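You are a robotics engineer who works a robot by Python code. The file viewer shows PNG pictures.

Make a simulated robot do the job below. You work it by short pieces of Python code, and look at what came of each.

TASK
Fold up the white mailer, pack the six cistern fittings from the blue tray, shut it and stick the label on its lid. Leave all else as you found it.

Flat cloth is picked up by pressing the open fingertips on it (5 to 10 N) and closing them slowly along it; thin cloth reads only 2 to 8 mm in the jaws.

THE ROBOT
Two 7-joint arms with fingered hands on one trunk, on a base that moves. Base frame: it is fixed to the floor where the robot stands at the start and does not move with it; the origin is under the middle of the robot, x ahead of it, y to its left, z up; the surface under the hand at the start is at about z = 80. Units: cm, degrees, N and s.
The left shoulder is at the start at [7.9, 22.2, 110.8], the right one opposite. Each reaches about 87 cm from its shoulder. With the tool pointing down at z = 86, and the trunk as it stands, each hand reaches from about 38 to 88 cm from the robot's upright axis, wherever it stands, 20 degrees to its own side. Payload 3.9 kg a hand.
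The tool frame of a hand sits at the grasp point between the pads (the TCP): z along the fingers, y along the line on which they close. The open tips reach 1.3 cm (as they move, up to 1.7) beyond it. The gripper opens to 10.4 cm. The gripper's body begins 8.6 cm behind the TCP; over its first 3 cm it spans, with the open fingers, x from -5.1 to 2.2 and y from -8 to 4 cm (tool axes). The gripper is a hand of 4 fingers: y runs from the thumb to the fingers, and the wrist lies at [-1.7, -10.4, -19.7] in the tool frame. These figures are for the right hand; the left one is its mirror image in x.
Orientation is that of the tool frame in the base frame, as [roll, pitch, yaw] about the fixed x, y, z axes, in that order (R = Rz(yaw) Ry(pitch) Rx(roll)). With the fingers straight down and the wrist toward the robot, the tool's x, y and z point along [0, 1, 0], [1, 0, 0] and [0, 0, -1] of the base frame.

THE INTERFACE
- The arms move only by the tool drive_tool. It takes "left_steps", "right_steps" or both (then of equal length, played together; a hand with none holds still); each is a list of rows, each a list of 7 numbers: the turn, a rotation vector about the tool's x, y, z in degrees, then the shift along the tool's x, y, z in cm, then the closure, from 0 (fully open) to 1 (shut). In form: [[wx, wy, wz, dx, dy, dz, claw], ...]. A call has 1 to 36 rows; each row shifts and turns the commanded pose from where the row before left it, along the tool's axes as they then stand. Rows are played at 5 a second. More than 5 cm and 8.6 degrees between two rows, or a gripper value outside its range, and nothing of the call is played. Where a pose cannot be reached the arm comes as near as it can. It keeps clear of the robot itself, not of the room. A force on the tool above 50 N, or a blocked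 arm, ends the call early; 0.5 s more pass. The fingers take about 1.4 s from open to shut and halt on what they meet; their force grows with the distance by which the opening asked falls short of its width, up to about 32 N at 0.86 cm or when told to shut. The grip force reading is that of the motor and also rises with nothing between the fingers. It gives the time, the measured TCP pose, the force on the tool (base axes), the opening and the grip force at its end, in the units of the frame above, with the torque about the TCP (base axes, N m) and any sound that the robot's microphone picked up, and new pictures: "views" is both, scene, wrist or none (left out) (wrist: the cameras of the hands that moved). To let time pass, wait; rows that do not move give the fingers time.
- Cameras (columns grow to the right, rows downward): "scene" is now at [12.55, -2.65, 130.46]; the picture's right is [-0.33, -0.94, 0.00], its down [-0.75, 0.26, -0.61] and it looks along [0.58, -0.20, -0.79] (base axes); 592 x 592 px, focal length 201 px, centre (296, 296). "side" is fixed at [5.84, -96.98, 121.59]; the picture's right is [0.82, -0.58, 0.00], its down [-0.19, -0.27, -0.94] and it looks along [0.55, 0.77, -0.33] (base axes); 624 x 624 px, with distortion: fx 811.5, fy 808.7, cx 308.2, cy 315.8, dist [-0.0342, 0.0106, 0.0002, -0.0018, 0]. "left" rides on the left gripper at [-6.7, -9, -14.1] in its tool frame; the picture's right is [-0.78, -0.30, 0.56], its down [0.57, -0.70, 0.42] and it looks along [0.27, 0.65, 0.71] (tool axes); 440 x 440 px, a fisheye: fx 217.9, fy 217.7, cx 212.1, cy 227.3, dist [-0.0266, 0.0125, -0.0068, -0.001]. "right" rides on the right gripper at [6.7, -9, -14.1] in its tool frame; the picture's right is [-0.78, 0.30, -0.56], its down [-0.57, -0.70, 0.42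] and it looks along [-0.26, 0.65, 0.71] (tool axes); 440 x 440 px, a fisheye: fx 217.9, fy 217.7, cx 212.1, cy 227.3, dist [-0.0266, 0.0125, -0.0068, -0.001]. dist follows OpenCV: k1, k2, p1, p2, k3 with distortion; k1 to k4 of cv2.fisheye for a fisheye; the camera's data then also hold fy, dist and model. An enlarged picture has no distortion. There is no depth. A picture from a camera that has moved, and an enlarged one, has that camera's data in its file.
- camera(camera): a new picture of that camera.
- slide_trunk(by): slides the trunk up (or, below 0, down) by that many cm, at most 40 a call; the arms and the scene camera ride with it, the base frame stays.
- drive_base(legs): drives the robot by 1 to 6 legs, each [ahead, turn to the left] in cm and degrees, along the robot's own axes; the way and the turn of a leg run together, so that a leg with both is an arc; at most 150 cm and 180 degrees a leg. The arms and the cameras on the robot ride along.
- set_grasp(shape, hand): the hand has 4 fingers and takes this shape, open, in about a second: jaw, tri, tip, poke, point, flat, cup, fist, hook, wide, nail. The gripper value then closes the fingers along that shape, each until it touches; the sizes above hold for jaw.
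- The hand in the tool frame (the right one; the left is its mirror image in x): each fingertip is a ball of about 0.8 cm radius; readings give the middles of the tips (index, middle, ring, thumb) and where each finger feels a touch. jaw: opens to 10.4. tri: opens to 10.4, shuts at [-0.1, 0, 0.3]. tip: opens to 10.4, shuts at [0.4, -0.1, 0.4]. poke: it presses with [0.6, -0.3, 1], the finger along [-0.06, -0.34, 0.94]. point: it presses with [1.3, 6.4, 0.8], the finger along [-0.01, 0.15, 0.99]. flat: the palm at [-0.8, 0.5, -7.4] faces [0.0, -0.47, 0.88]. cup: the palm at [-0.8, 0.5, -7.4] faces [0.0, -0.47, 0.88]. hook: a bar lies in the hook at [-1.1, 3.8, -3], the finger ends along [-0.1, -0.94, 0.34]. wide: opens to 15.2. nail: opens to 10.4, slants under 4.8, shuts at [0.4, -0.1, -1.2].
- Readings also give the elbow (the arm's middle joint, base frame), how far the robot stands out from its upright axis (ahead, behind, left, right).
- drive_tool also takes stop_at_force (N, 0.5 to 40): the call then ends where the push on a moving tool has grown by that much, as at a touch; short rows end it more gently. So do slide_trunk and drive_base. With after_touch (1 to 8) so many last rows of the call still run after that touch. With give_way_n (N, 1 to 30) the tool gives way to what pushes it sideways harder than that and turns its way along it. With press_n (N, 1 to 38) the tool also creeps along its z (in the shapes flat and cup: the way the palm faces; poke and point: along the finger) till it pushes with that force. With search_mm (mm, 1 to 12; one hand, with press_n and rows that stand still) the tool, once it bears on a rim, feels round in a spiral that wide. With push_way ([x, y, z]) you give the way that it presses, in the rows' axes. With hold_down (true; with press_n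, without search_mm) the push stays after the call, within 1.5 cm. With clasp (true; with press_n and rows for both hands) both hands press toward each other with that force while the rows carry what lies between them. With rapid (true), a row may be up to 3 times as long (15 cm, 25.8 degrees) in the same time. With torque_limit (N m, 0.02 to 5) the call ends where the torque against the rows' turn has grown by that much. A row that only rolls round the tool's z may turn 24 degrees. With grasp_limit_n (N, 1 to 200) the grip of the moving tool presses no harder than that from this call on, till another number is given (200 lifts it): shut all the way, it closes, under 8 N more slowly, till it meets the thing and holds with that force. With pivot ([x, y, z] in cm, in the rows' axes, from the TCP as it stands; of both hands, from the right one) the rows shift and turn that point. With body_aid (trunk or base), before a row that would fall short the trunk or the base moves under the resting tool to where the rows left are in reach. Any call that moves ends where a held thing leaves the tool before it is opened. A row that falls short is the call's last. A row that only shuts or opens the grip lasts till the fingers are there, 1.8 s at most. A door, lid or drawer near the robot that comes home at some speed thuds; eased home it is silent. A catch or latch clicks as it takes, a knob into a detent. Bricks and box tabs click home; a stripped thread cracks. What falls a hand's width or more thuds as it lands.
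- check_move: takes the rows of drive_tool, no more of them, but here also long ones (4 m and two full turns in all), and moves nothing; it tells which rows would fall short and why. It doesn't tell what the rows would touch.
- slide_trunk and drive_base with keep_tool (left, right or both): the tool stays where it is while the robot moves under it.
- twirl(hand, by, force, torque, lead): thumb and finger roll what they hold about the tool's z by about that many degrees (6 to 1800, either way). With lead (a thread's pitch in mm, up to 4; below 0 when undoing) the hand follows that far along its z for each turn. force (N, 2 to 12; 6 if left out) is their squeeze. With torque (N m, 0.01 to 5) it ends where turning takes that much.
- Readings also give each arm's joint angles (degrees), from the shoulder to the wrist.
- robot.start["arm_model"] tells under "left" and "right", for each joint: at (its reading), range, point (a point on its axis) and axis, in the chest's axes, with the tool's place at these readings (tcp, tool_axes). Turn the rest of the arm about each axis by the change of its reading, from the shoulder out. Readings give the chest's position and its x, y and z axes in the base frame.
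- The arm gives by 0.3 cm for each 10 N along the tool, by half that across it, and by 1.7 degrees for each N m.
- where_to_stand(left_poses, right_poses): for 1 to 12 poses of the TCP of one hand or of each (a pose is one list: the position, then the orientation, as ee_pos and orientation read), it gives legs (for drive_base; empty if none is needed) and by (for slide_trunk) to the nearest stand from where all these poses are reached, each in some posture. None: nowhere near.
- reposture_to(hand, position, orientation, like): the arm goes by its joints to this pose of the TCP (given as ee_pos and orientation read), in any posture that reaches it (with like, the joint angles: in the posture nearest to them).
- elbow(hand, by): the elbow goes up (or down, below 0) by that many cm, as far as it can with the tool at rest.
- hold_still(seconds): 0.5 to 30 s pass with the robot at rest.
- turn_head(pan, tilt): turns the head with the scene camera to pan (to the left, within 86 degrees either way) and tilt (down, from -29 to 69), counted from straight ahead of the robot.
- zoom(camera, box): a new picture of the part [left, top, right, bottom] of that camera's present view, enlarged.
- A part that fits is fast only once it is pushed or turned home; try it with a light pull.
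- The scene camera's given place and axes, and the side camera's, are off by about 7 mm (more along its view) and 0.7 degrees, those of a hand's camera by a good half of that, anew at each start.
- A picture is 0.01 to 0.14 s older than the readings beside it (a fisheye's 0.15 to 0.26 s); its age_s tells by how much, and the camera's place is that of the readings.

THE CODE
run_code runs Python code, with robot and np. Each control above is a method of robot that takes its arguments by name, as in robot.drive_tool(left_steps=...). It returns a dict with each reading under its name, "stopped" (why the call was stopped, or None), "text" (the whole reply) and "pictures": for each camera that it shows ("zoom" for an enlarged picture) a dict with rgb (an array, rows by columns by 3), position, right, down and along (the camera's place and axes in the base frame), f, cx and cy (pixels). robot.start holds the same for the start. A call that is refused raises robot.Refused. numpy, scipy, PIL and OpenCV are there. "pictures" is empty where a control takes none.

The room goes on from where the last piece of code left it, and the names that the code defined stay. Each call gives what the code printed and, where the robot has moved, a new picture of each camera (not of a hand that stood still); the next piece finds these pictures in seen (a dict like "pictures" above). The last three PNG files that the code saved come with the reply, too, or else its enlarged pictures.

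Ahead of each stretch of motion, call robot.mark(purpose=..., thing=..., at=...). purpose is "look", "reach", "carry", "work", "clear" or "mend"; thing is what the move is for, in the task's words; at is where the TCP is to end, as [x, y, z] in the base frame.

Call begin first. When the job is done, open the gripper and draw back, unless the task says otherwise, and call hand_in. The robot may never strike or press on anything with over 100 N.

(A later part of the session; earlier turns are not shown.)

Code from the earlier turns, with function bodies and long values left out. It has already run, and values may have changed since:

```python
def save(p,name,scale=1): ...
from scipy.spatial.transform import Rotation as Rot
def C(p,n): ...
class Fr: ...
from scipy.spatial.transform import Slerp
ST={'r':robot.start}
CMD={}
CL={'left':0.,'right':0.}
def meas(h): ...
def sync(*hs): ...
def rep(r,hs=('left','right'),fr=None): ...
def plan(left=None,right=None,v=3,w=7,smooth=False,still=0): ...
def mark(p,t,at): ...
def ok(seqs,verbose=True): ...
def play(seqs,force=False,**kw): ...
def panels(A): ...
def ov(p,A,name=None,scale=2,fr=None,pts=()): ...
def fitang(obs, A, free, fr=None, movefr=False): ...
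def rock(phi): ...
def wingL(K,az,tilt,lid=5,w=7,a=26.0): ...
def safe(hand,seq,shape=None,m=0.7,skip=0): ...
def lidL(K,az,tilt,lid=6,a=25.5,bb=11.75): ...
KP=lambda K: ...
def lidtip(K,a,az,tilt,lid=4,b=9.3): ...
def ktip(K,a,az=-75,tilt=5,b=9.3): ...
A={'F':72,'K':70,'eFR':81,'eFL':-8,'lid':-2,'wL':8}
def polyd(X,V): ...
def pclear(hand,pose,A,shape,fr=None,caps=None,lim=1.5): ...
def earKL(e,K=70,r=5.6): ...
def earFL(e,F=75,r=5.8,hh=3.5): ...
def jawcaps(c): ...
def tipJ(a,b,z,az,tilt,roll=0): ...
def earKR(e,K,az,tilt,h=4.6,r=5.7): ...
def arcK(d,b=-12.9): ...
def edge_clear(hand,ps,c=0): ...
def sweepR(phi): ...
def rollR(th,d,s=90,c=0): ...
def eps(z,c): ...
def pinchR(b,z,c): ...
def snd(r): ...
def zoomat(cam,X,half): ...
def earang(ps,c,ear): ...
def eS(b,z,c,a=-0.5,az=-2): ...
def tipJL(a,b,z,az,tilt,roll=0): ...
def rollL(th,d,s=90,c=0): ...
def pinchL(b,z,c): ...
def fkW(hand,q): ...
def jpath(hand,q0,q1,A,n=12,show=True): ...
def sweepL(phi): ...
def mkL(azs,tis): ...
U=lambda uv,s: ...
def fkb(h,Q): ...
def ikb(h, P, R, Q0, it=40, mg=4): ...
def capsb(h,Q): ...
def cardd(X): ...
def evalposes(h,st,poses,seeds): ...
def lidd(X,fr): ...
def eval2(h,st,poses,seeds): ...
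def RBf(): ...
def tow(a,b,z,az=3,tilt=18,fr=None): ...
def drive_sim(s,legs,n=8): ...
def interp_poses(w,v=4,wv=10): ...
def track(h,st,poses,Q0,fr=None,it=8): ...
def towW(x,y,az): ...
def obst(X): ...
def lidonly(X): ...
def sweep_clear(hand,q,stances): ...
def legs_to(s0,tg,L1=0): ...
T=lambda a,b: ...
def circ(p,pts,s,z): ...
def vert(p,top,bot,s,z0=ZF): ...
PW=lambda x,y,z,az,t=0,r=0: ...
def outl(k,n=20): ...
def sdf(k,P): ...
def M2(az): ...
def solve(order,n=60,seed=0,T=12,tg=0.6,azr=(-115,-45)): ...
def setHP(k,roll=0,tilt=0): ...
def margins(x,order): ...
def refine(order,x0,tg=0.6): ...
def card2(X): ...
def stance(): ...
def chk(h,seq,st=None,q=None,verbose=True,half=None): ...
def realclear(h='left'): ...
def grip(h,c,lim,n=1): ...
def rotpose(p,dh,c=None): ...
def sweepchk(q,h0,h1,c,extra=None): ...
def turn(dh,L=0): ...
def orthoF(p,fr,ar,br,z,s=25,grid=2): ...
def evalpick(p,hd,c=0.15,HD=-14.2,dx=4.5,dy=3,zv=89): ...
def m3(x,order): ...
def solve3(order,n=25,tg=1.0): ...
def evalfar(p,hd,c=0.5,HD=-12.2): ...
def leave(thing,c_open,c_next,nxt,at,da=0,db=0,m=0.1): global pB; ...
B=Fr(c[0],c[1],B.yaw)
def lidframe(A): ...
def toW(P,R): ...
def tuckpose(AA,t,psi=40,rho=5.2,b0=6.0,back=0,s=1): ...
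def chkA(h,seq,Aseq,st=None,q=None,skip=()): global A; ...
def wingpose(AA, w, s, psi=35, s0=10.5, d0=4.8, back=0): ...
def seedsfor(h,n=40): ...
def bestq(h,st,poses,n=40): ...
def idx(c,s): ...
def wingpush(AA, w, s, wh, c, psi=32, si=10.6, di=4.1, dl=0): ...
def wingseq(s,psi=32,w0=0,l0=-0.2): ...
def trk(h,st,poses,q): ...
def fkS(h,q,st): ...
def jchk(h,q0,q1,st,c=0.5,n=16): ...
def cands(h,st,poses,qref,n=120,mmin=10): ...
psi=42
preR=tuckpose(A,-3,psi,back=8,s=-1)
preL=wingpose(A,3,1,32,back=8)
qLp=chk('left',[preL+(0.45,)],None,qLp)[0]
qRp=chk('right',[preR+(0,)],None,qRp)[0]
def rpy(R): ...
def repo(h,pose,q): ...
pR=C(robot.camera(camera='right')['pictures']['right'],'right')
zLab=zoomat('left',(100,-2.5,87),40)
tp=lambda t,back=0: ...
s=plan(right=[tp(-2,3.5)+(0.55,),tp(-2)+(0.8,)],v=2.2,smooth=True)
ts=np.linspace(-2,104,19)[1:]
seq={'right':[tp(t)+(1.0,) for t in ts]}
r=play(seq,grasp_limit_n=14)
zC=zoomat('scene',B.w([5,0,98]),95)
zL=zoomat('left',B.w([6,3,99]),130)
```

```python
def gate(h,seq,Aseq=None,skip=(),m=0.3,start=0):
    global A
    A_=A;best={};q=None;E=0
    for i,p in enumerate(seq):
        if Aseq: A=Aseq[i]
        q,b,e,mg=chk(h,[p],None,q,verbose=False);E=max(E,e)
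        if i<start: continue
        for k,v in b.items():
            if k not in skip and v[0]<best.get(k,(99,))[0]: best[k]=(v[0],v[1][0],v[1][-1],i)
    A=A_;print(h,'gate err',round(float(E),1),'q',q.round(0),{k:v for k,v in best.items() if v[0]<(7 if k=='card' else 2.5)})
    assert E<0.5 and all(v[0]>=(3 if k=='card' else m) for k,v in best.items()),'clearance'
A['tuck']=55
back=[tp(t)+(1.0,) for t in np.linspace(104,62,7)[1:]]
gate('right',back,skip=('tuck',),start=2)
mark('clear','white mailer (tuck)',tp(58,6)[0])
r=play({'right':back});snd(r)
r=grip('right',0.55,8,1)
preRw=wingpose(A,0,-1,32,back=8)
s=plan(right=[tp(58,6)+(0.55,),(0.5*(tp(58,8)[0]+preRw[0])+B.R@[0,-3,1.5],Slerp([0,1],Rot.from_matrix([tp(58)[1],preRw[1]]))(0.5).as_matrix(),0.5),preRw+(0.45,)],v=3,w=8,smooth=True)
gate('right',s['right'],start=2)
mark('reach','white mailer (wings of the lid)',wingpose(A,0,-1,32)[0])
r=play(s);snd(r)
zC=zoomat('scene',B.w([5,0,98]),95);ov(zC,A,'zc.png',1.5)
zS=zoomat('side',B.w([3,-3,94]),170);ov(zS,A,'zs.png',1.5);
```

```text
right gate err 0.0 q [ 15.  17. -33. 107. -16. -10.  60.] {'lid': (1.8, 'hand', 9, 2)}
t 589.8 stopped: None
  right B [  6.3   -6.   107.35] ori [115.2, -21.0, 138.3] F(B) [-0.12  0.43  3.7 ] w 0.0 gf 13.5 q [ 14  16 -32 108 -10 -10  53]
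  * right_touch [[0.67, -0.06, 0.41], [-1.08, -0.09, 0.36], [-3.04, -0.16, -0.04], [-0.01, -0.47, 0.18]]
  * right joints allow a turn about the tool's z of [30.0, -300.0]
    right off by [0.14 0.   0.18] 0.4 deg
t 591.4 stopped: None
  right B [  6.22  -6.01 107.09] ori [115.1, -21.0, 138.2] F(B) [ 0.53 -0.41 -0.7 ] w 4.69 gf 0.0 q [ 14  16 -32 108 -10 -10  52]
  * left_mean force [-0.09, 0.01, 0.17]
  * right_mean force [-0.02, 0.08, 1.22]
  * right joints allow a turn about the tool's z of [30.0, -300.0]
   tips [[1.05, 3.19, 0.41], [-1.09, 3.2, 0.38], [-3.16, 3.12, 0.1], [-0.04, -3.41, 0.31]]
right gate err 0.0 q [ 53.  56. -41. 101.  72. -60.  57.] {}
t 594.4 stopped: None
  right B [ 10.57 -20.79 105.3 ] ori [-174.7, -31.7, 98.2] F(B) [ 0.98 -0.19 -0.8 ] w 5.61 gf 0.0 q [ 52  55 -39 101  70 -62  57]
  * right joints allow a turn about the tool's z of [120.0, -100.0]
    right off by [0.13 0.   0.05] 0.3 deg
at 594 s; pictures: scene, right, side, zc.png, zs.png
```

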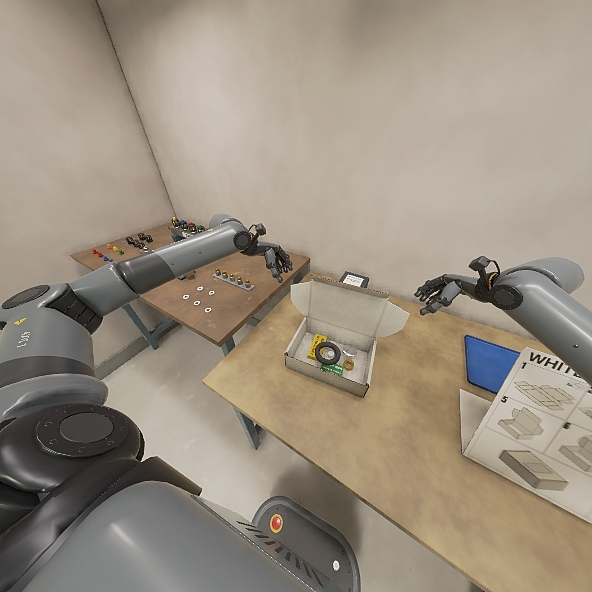

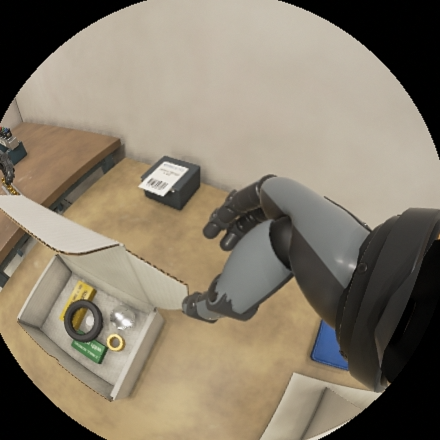

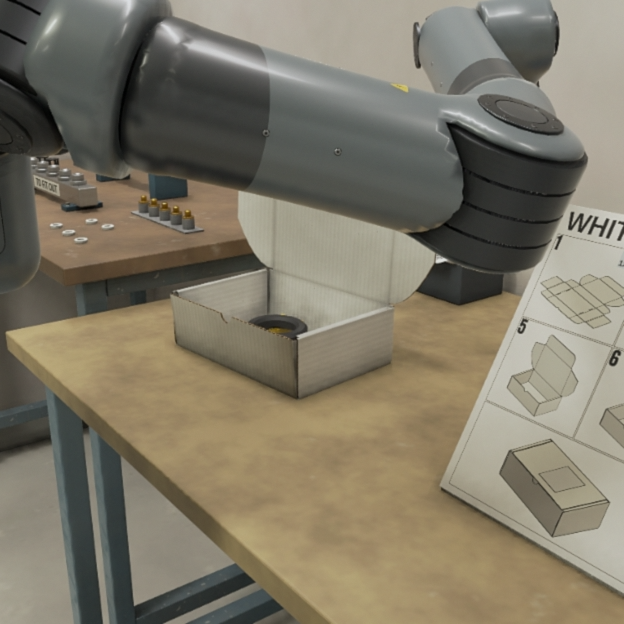

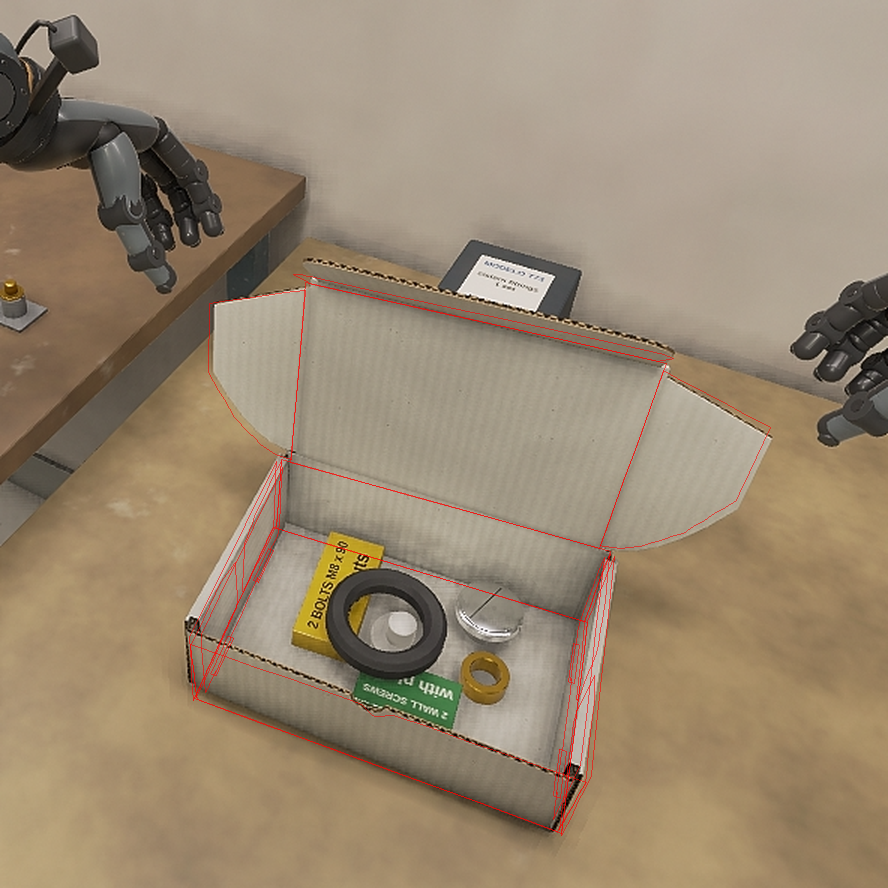

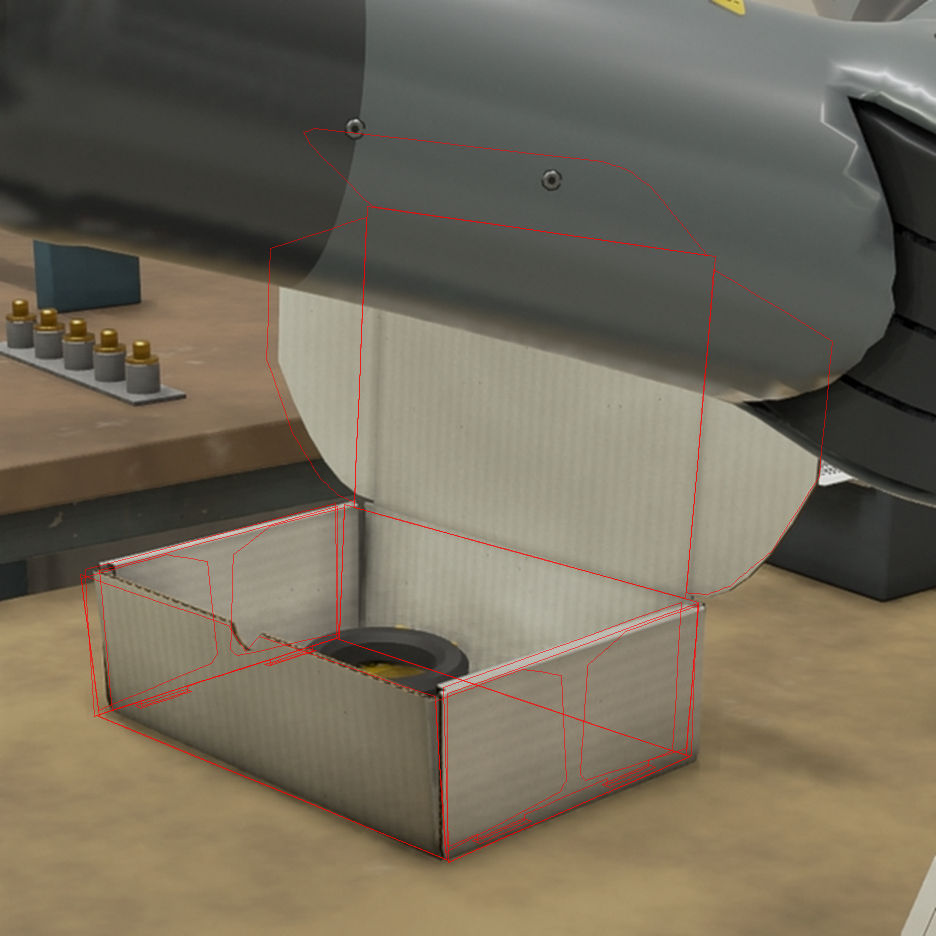

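```python
obs=[(zC,'lid',2,(311,279),1.5),(zC,'lid',1,(667,367),1.5),(zC,'wL',5,(215,300),1.5),(zC,'wR',5,(771,433),1.5),(zC,'wL',4,(213,364),1.5),(zC,'wR',4,(738,505),1.5),
(zC,'F',5,(188,629),1.5),(zC,'F',1,(576,779),1.5),(zC,'base',0,(553,826),1.5),(zC,'base',3,(191,684),1.5),
(zS,'F',5,(97,573),1.5),(zS,'F',1,(438,697),1.5),(zS,'base',0,(444,854),1.5),(zS,'base',3,(106,707),1.5),(zS,'sR',2,(702,607),1.5),(zS,'sR',3,(695,756),1.5),(zS,'wL',4,(279,358),1.5),(zS,'wR',4,(821,482),1.5)]
x=fitang(obs,A,['lid','wL','wR','F'],movefr=True)
B=Fr(*x[-3:]);A.update(lid=x[0],wL=x[1],wR=x[2],F=x[3]);A['tuck']=48
ov(zC,A,'zc.png',1.5)
zL=zoomat('left',B.w([9,10,101]),75);ov(zL,A,'zl.png',2)
zR=zoomat('right',B.w([9,-10,101]),75);ov(zR,A,'zr.png',2);
```

```text
{'lid': np.float64(1.7), 'wL': np.float64(7.4), 'wR': np.float64(-1.0), 'F': np.float64(85.7)} [62.43 -9.39  8.9 ] res 0.34
at 594 s; pictures: zc.png, zl.png, zr.png
```

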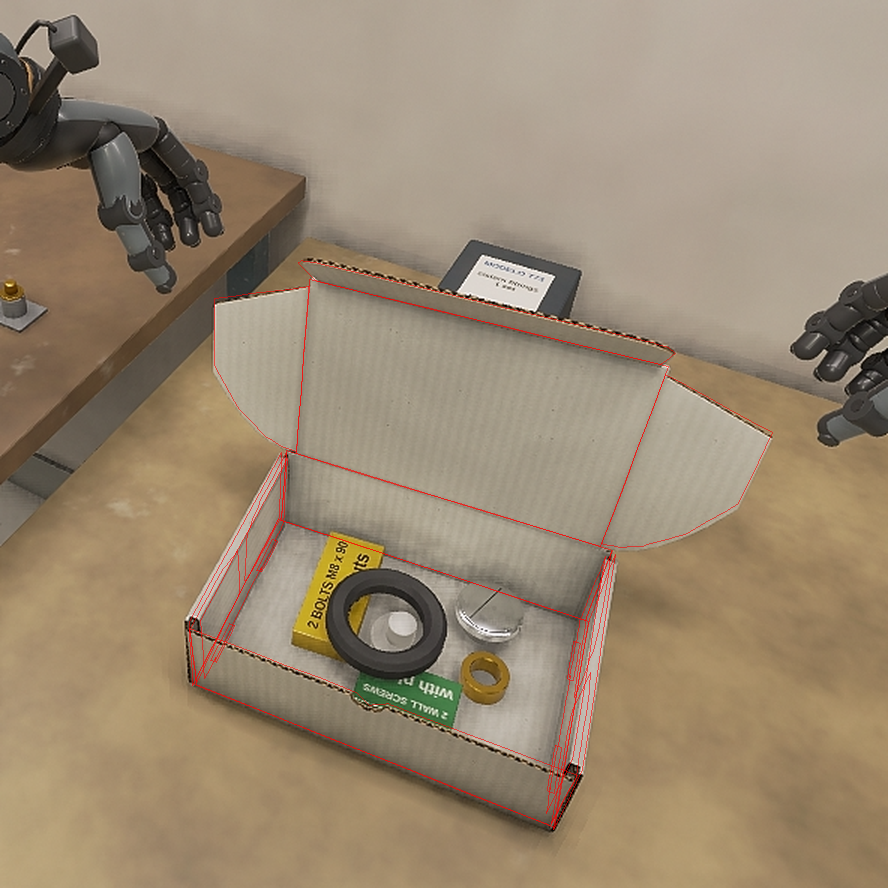

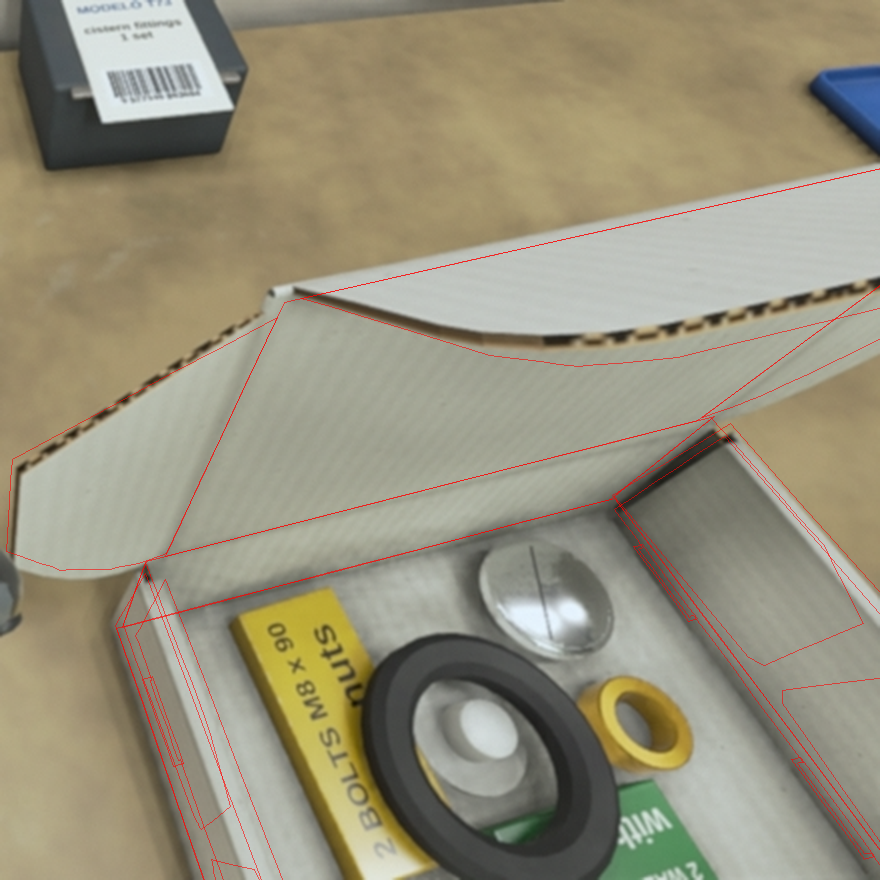

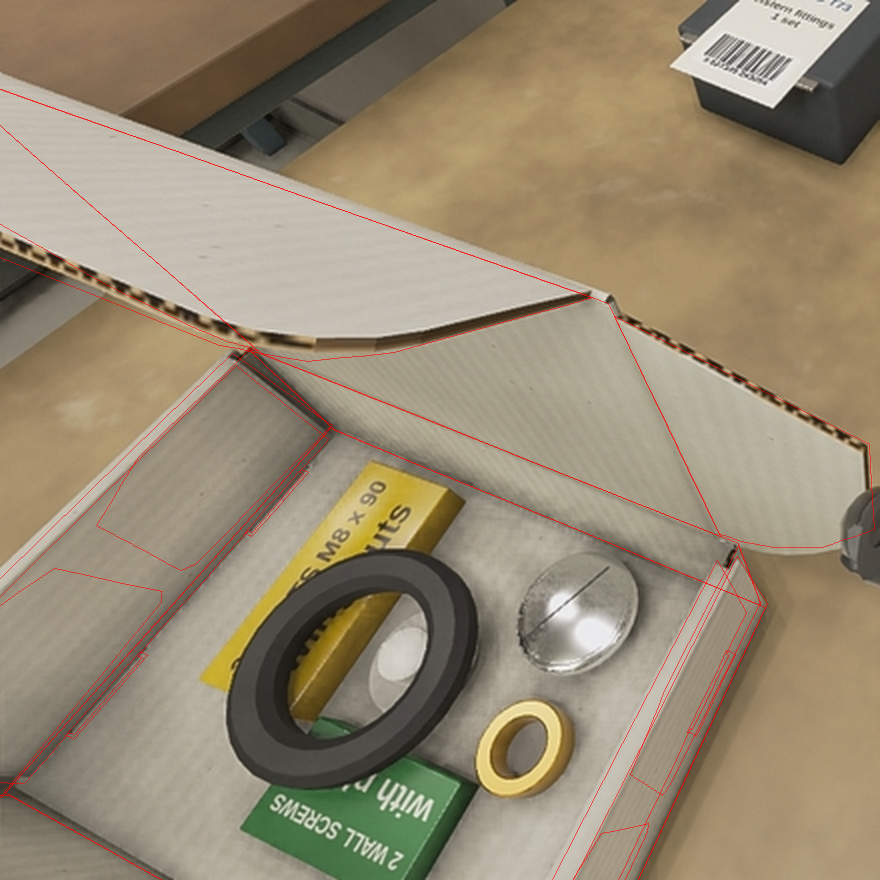

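```python
A['lid']=1.0;A['tuck']=48
wp=lambda w,s,back=0,l=None:wingpose({**A,'lid':A['lid'] if l is None else l},w,s,32,s0=10.5,d0=4.35,back=back)
W0_={'left':7.0,'right':-1.0};SG={'left':1,'right':-1}
s=plan(left=[wp(7,1,4)+(0.55,),wp(7,1)+(0.78,)],right=[wp(-1,-1,4)+(0.55,),wp(-1,-1)+(0.78,)],v=2.2,smooth=True)
for h in SG: gate(h,s[h],m=0.3)
fr_=np.linspace(0,1,13)[1:]
fold={h:[wp(W0_[h]+(68-W0_[h])*f,SG[h],l=1.0-2.0*f)+(1.0,) for f in fr_] for h in SG}
for h in SG: gate(h,fold[h],[{**A,'wL':7+61*f,'wR':-1+69*f} for f in fr_],skip=('wL','wR'))
r=play(s)
r=robot.drive_tool(left_steps=[[0,0,0,0,0,0,1]]*2,right_steps=[[0,0,0,0,0,0,1]]*2,grasp_limit_n=12);rep(r);CL['left']=CL['right']=1.0
```

```text
left gate err 0.0 q [ 34.  74. -36. 107.  72. -46.  58.] {'wL': (0.9, 'hand', 0, 3)}
right gate err 0.0 q [ 47.  49. -45. 102.  57. -55.  64.] {'wR': (0.9, 'hand', 0, 3)}
left gate err 0.0 q [  40.   57.  -47.  119.   25. -100.  134.] {'lid': (1.9, 'hand', 0, 11)}
right gate err 0.0 q [  53.   26.  -57.  102.   16. -112.  138.] {'lid': (1.9, 'hand', 0, 11)}
t 596.4 stopped: None
  left B [ 9.11 16.06 98.58] ori [-176.1, 31.6, 107.5] F(B) [ 0.1  -0.62 -1.  ] w 2.39 gf 0.2 q [ 34  74 -36 107  73 -46  57]
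  right B [ 10.03 -16.14  98.45] ori [-175.9, -32.1, 97.6] F(B) [ 0.29  0.56 -0.8 ] w 2.46 gf 0.0 q [ 48  50 -46 102  58 -55  64]
  * left joints allow a turn about the tool's z of [110.0, -140.0]
  * right joints allow a turn about the tool's z of [130.0, -110.0]
    left off by [-0.02 -0.    0.04] 0.5 deg
    right off by [ 0.3  -0.04 -0.05] 0.2 deg
t 599.0 stopped: None
  left B [ 9.15 16.11 98.58] ori [-176.0, 31.6, 107.8] F(B) [1.38 0.39 0.1 ] w 0.0 gf 12.0 q [ 34  74 -36 107  73 -46  57]
  right B [  9.99 -16.13  98.43] ori [-175.8, -32.0, 97.7] F(B) [-0.84 -0.17  0.5 ] w 0.06 gf 11.6 q [ 48  50 -46 102  58 -55  64]
  * left_mean force [0.41, 0.44, 0.36]
  * left_touch [[-0.75, 0.17, 0.42], [1.1, 0.01, 0.32], [2.65, -0.15, 0.12], [0.0, -0.26, 0.19]]
  * right_mean force [-0.57, 0.42, 0.08]
  * right_touch [[0.7, 0.05, 0.46], [-1.03, -0.07, 0.3], [-2.88, -0.16, 0.01], [0.01, -0.31, 0.21]]
  * left joints allow a turn about the tool's z of [110.0, -140.0]
  * right joints allow a turn about the tool's z of [130.0, -110.0]
at 599 s; pictures: scene, right, left, side
```

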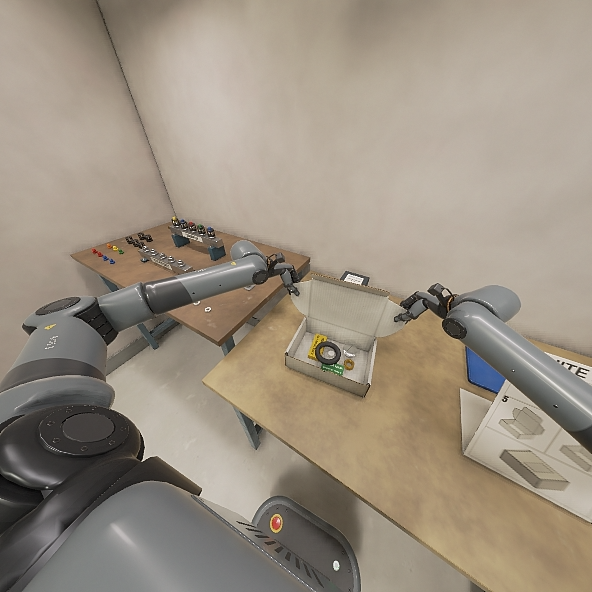

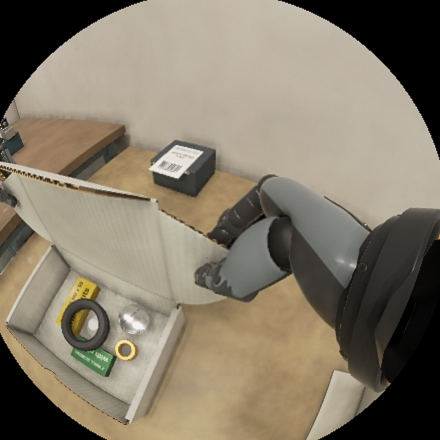

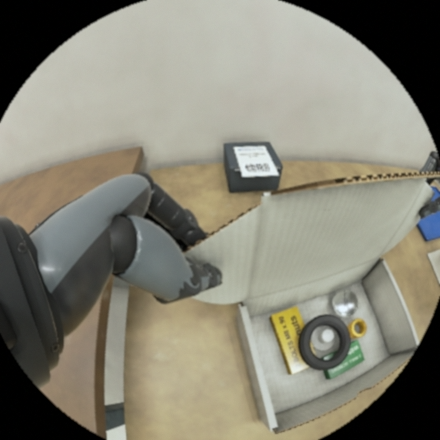

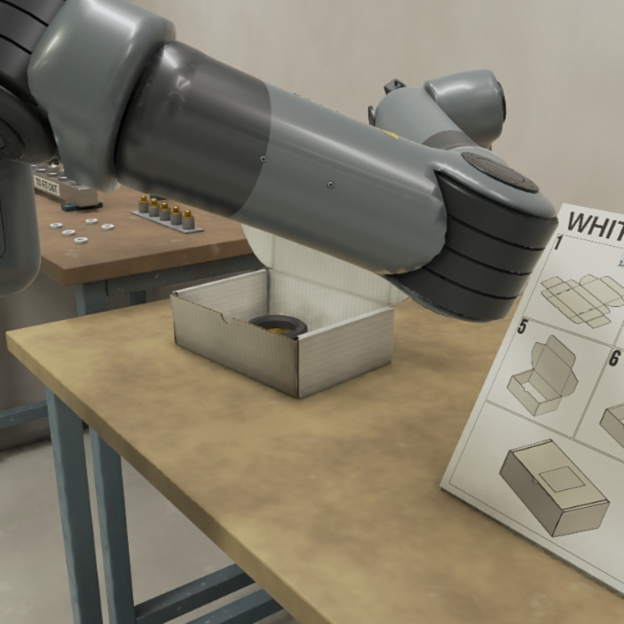

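```python
fold={h:[wp(W0_[h]+(66-W0_[h])*f,SG[h],l=1.0-2.0*f)+(1.0,) for f in fr_] for h in SG}
assert ok(fold)
mark('work','white mailer (fold both wings in)',fold['right'][-1][0])
r=play(fold);snd(r);print(r['left_force'],r['right_force'])
A.update(wL=64,wR=64,lid=-1)
zC=zoomat('scene',B.w([5,0,96]),85);ov(zC,A,'zc.png',1.5)
pL=C(robot.camera(camera='left')['pictures']['left'],'left');ov(pL,A,'ovl.png',2)
pR=C(robot.camera(camera='right')['pictures']['right'],'right');ov(pR,A,'ovr.png',2);
```

```text
check: every row is in reach
left 
t 601.9 stopped: None
  left B [ 5.87 13.5  98.94] ori [-177.8, 27.0, 166.1] F(B) [ 0.32  1.37 -0.2 ] w 0.0 gf 11.6 q [ 38  58 -46 120  25 -98 132]
  right B [  6.14 -13.7   99.05] ori [-177.4, -27.2, 31.5] F(B) [-0.77 -1.7  -1.9 ] w 0.01 gf 11.8 q [  52   26  -56  103   15 -111  135]
  * left_touch [[-0.7, 0.11, 0.41], [1.07, 0.12, 0.28], [2.67, 0.15, 0.16], [-0.04, -0.23, 0.3]]
  * right_touch [[0.72, -0.01, 0.43], [-1.17, 0.04, 0.41], [-2.97, -0.05, -0.04], [-0.13, -0.31, 0.3]]
  * left joints allow a turn about the tool's z of [360.0, -50.0]
  * right joints allow a turn about the tool's z of [30.0, -360.0]
    left off by [-0.19 -0.02  0.08] 0.3 deg
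    right off by [ 0.07 -0.18  0.19] 0.3 deg
[0.1, 1.4, -0.2] [-0.5, -1.8, -1.9]
at 602 s; pictures: scene, right, left, side, zc.png, ovl.png, ovr.png
```

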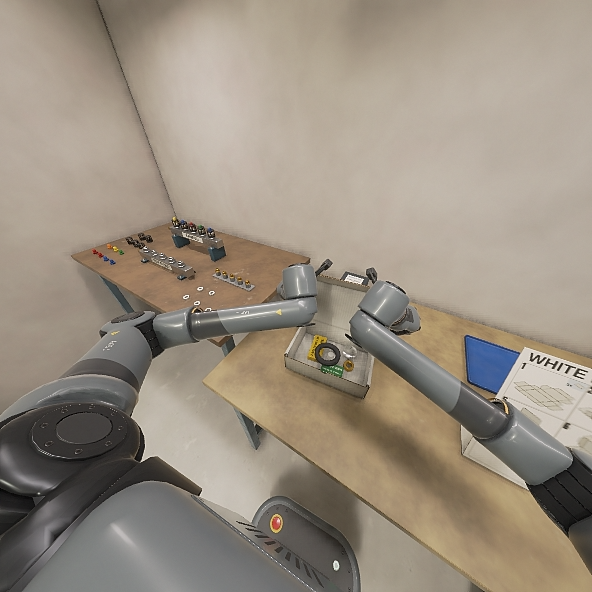

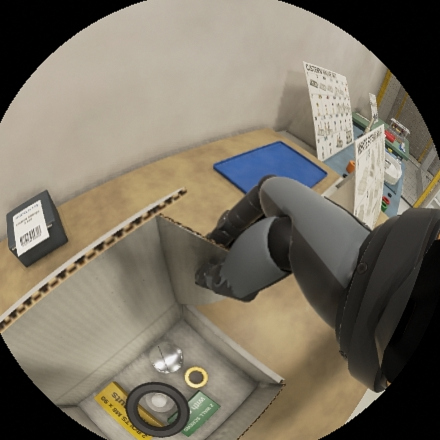

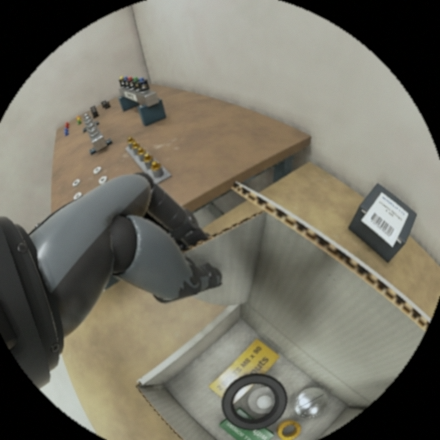

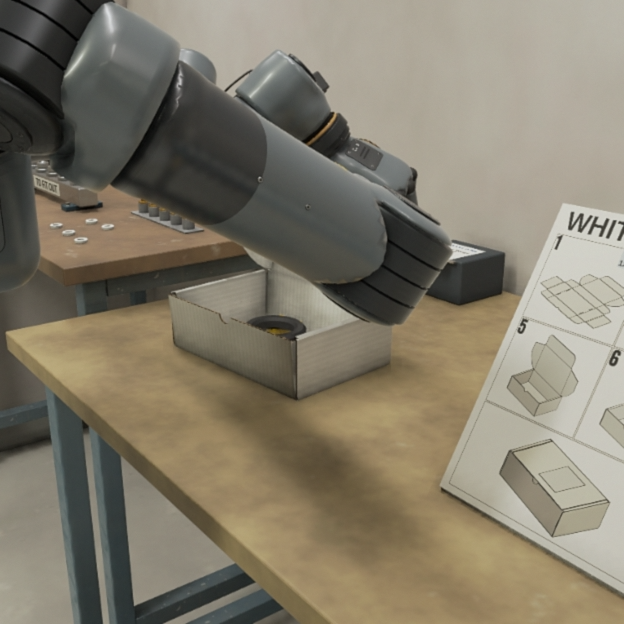

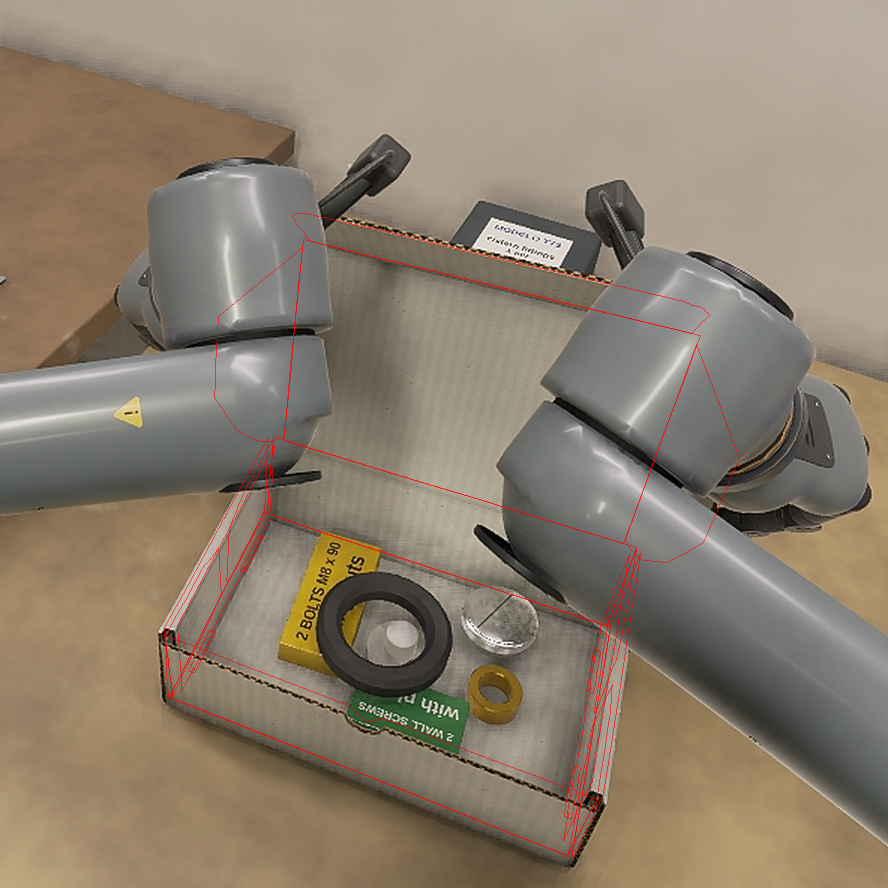

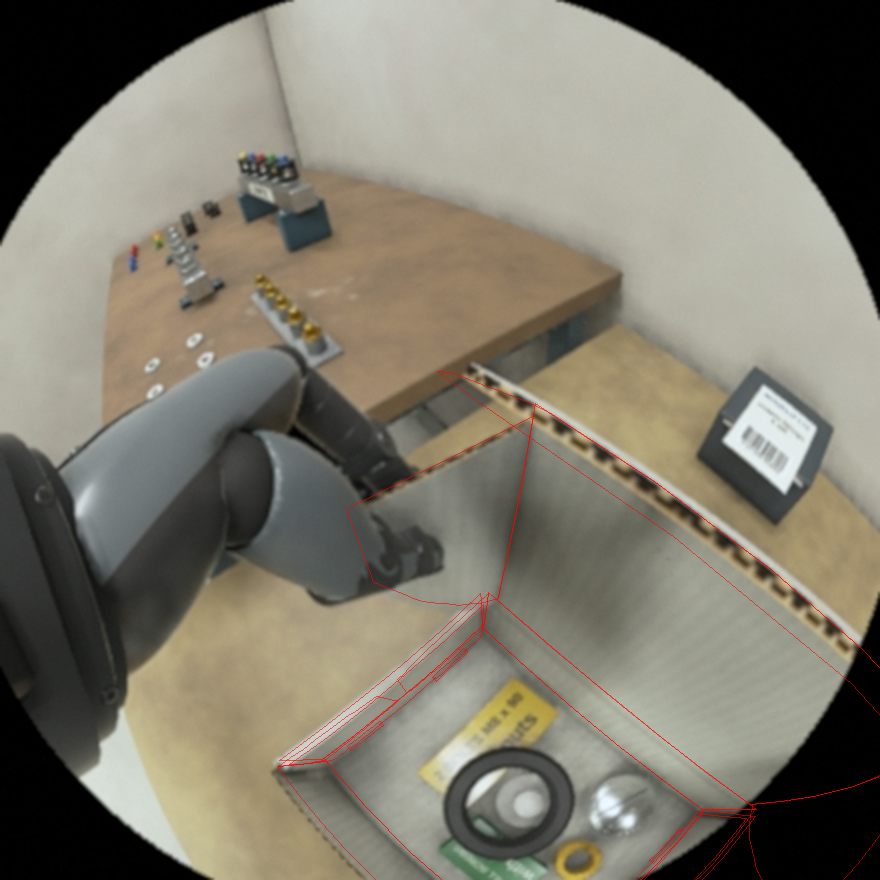

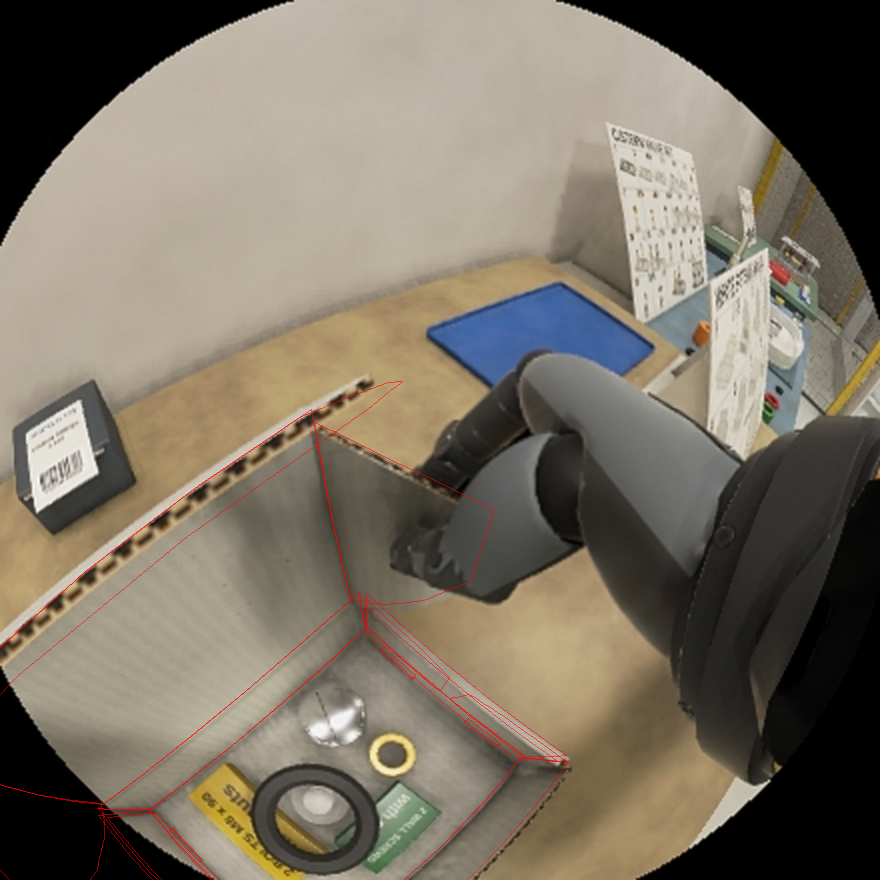

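```python
c=B.w([-0.3,0,0]);B=Fr(c[0],c[1],B.yaw);A.update(lid=-2.0,tuck=45)
def pushseq(s):
    out=[];AS=[]
    for w,wh,c in ((63,65,0.88),(62,63,0.78),(62,60,0.7),(64,55,0.63),(67,49,0.57),(71,42,0.52),(75,35,0.5),(80,28,0.5),(85,21,0.5),(90,15,0.5),(94,10,0.5),(98,6,0.5),(100,4,0.5)):
        out.append(wingpush(A,w,s,wh,c,32,si=10.7,di=3.6+0.4*(w-62)/38));AS.append({**A,'wL':w,'wR':w})
    return out,AS
ph2={}
for h in SG:
    ph2[h],AS=pushseq(SG[h]);gate(h,ph2[h],AS,skip=('wL','wR'))
    print('  first step',np.linalg.norm(ph2[h][0][0]-CMD[h][0]).round(2))
    print('  thumb-wing',[round(float(polyd(B.l((p[0]+p[1]@[0,-(5.95-5.1*p[2]),0.3])[None]),panels(a)[0]['wL' if h=='left' else 'wR'])[0]-0.95),1) for p,a in zip(ph2[h],AS)])
assert ok(ph2)
r=play(ph2);snd(r);print(r['left_force'],r['right_force'])
A.update(wL=99,wR=99)
zC=zoomat('scene',B.w([5,0,94]),85);ov(zC,A,'zc.png',1.5)
zL=zoomat('left',B.w([6,11,93]),75);ov(zL,A,'zl.png',2)
zR=zoomat('right',B.w([6,-11,93]),75);ov(zR,A,'zr.png',2);
```

```text
left gate err 0.0 q [ 27.  83. -34. 122.  71. -43.  66.] {'lid': (2.0, 'hand', 3, 12)}
  first step 0.37
  thumb-wing [1.0, 2.0, 2.8, 3.3, 3.6, 3.5, 3.1, 2.8, 2.6, 2.8, 3.0, 3.3, 3.5]
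right gate err 0.0 q [ 42.  52. -47. 120.  44. -63.  83.] {'lid': (2.0, 'hand', 3, 12)}
  first step 0.37
  thumb-wing [1.0, 2.0, 2.8, 3.3, 3.6, 3.5, 3.1, 2.8, 2.6, 2.8, 3.0, 3.3, 3.5]
check: every row is in reach
left 
t 605.0 stopped: None
  left B [ 2.63 12.83 99.39] ori [-175.0, 31.6, 105.6] F(B) [-0.21  3.17  0.7 ] w 5.09 gf 0.1 q [ 26  83 -32 122  70 -44  65]
  right B [  2.83 -13.08  99.33] ori [-174.9, -31.7, 92.1] F(B) [ 0.5  -4.53 -1.3 ] w 5.05 gf 0.1 q [ 41  52 -46 120  44 -63  83]
  * left_touch [[-1.39, 3.28, 1.27], None, None, None]
  * right_touch [[1.34, 3.34, 1.33], None, None, None]
  * left joints allow a turn about the tool's z of [200.0, -130.0]
  * right joints allow a turn about the tool's z of [110.0, -220.0]
    left off by [-0.1   0.05  0.19] 0.2 deg
    right off by [ 0.1  -0.3   0.13] 0.2 deg
[-0.7, 3.1, 0.7] [1.2, -4.4, -1.3]
at 605 s; pictures: scene, right, left, side, zc.png, zl.png, zr.png
```

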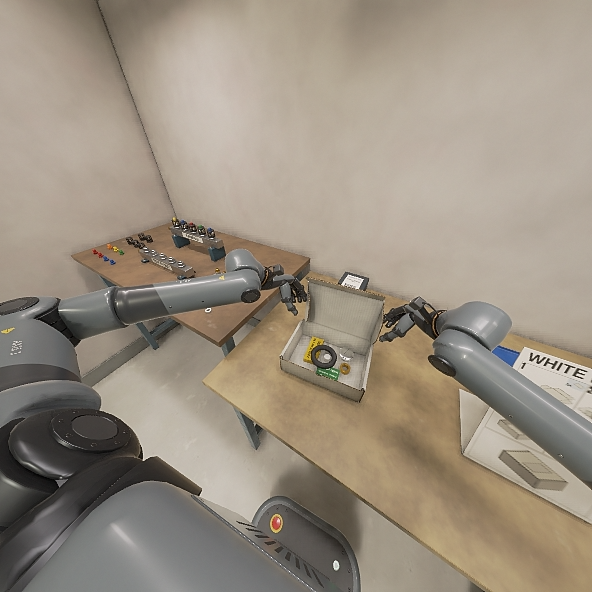

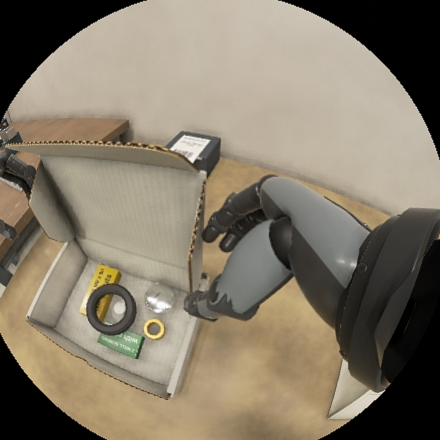

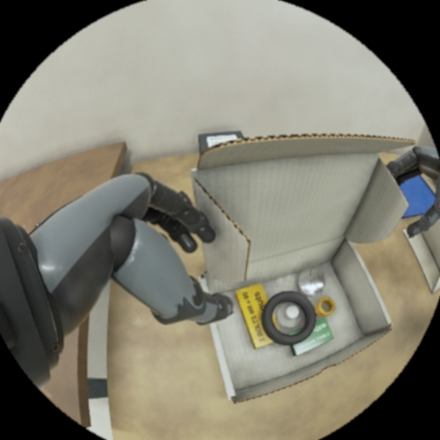

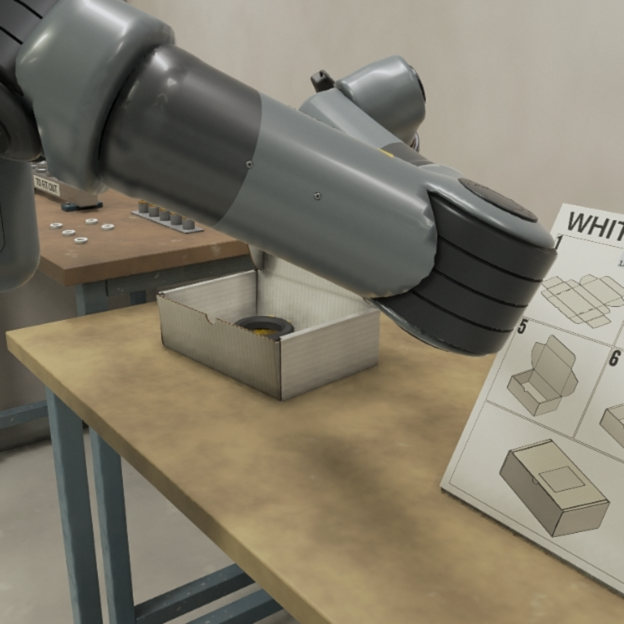

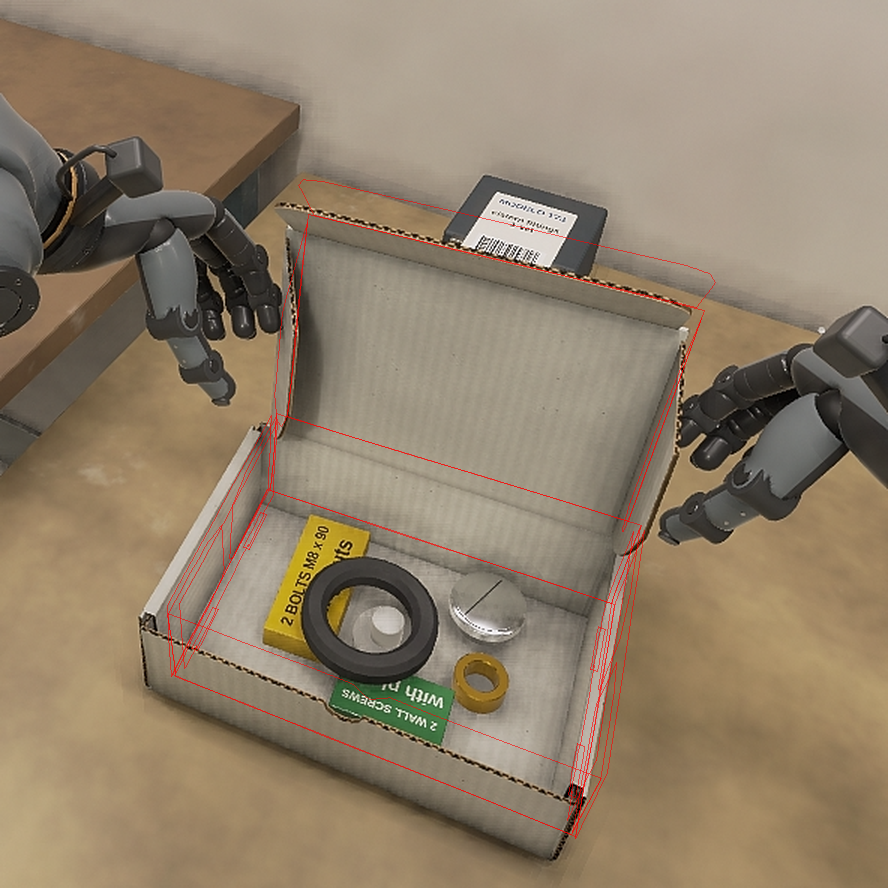

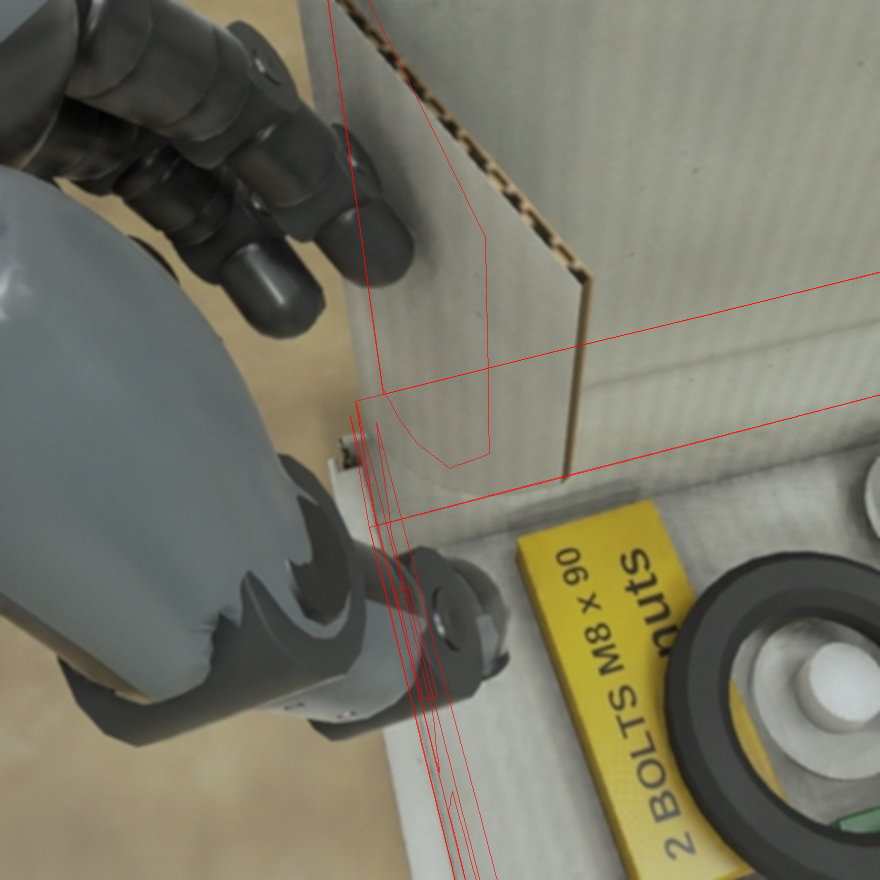

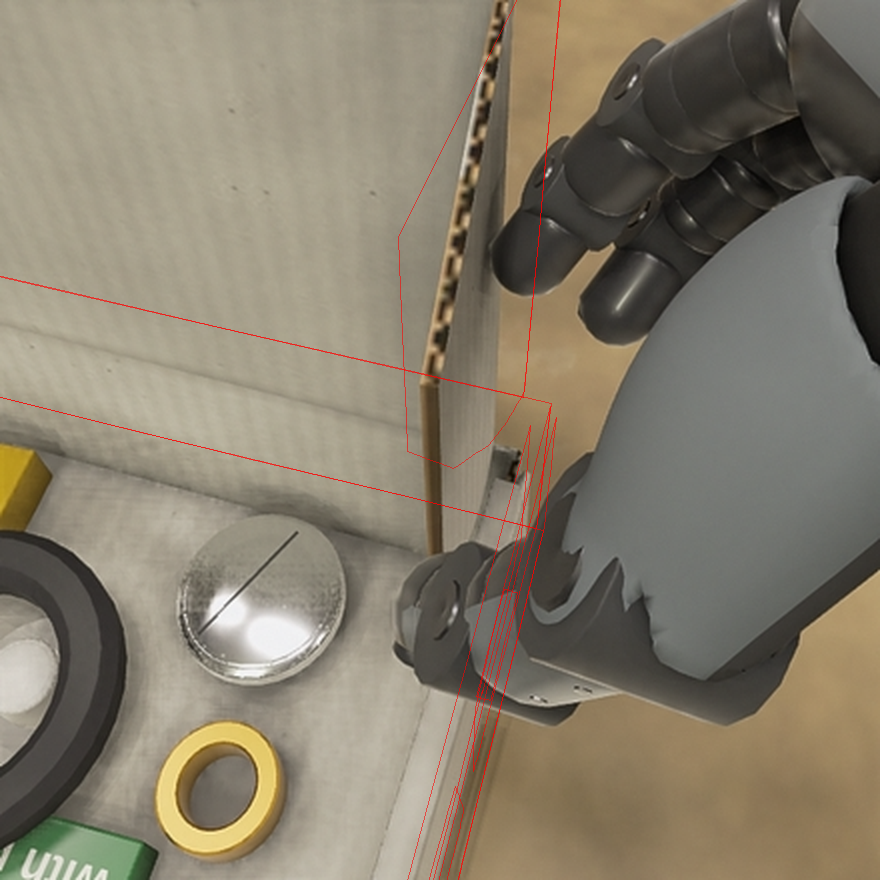

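```python
zS=zoomat('side',B.w([0,-3,88]),150)
obs=[(zC,'lid',2,(288,231),1.5),(zC,'lid',1,(685,332),1.5),(zC,'F',5,(141,626),1.5),(zC,'F',1,(580,801),1.5),(zC,'base',0,(552,856),1.5),(zC,'base',3,(147,686),1.5),
(zL,'wL',5,(588,272),2),(zL,'wL',4,(567,478),2),(zR,'wR',5,(429,377),2),(zR,'wR',4,(433,552),2)]
x=fitang(obs,A,['lid','wL','wR'],movefr=True)
B=Fr(*x[-3:]);A.update(lid=x[0],wL=x[1],wR=x[2])
ov(zS,A,'zs.png',1.5);ov(zL,A,'zl.png',2);ov(zR,A,'zr.png',2)
o,u,n=lidframe(A)
for h in SG:
    P,R=meas(h);X=B.l(P+R@np.array(ST['r'][h+'_fingertips'][0]));Xc=B.l(P+R@np.array(ST['r'][h+'_touch'][0]));print(h,'tip',X.round(2),'s,d',((X-o)@u).round(2),((X-o)@n).round(2),'contact',Xc.round(2))
```

```text
{'lid': np.float64(-0.4), 'wL': np.float64(118.6), 'wR': np.float64(82.6)} [60.51 -8.76  8.19] res 0.3
left tip [ 7.14 11.18 99.33] s,d 11.1 2.82 contact [ 7.36 10.39 98.8 ]
right tip [  7.63 -13.    99.25] s,d 11.07 2.33 contact [  7.9  -12.3   98.65]
at 605 s; pictures: zs.png, zl.png, zr.png
```

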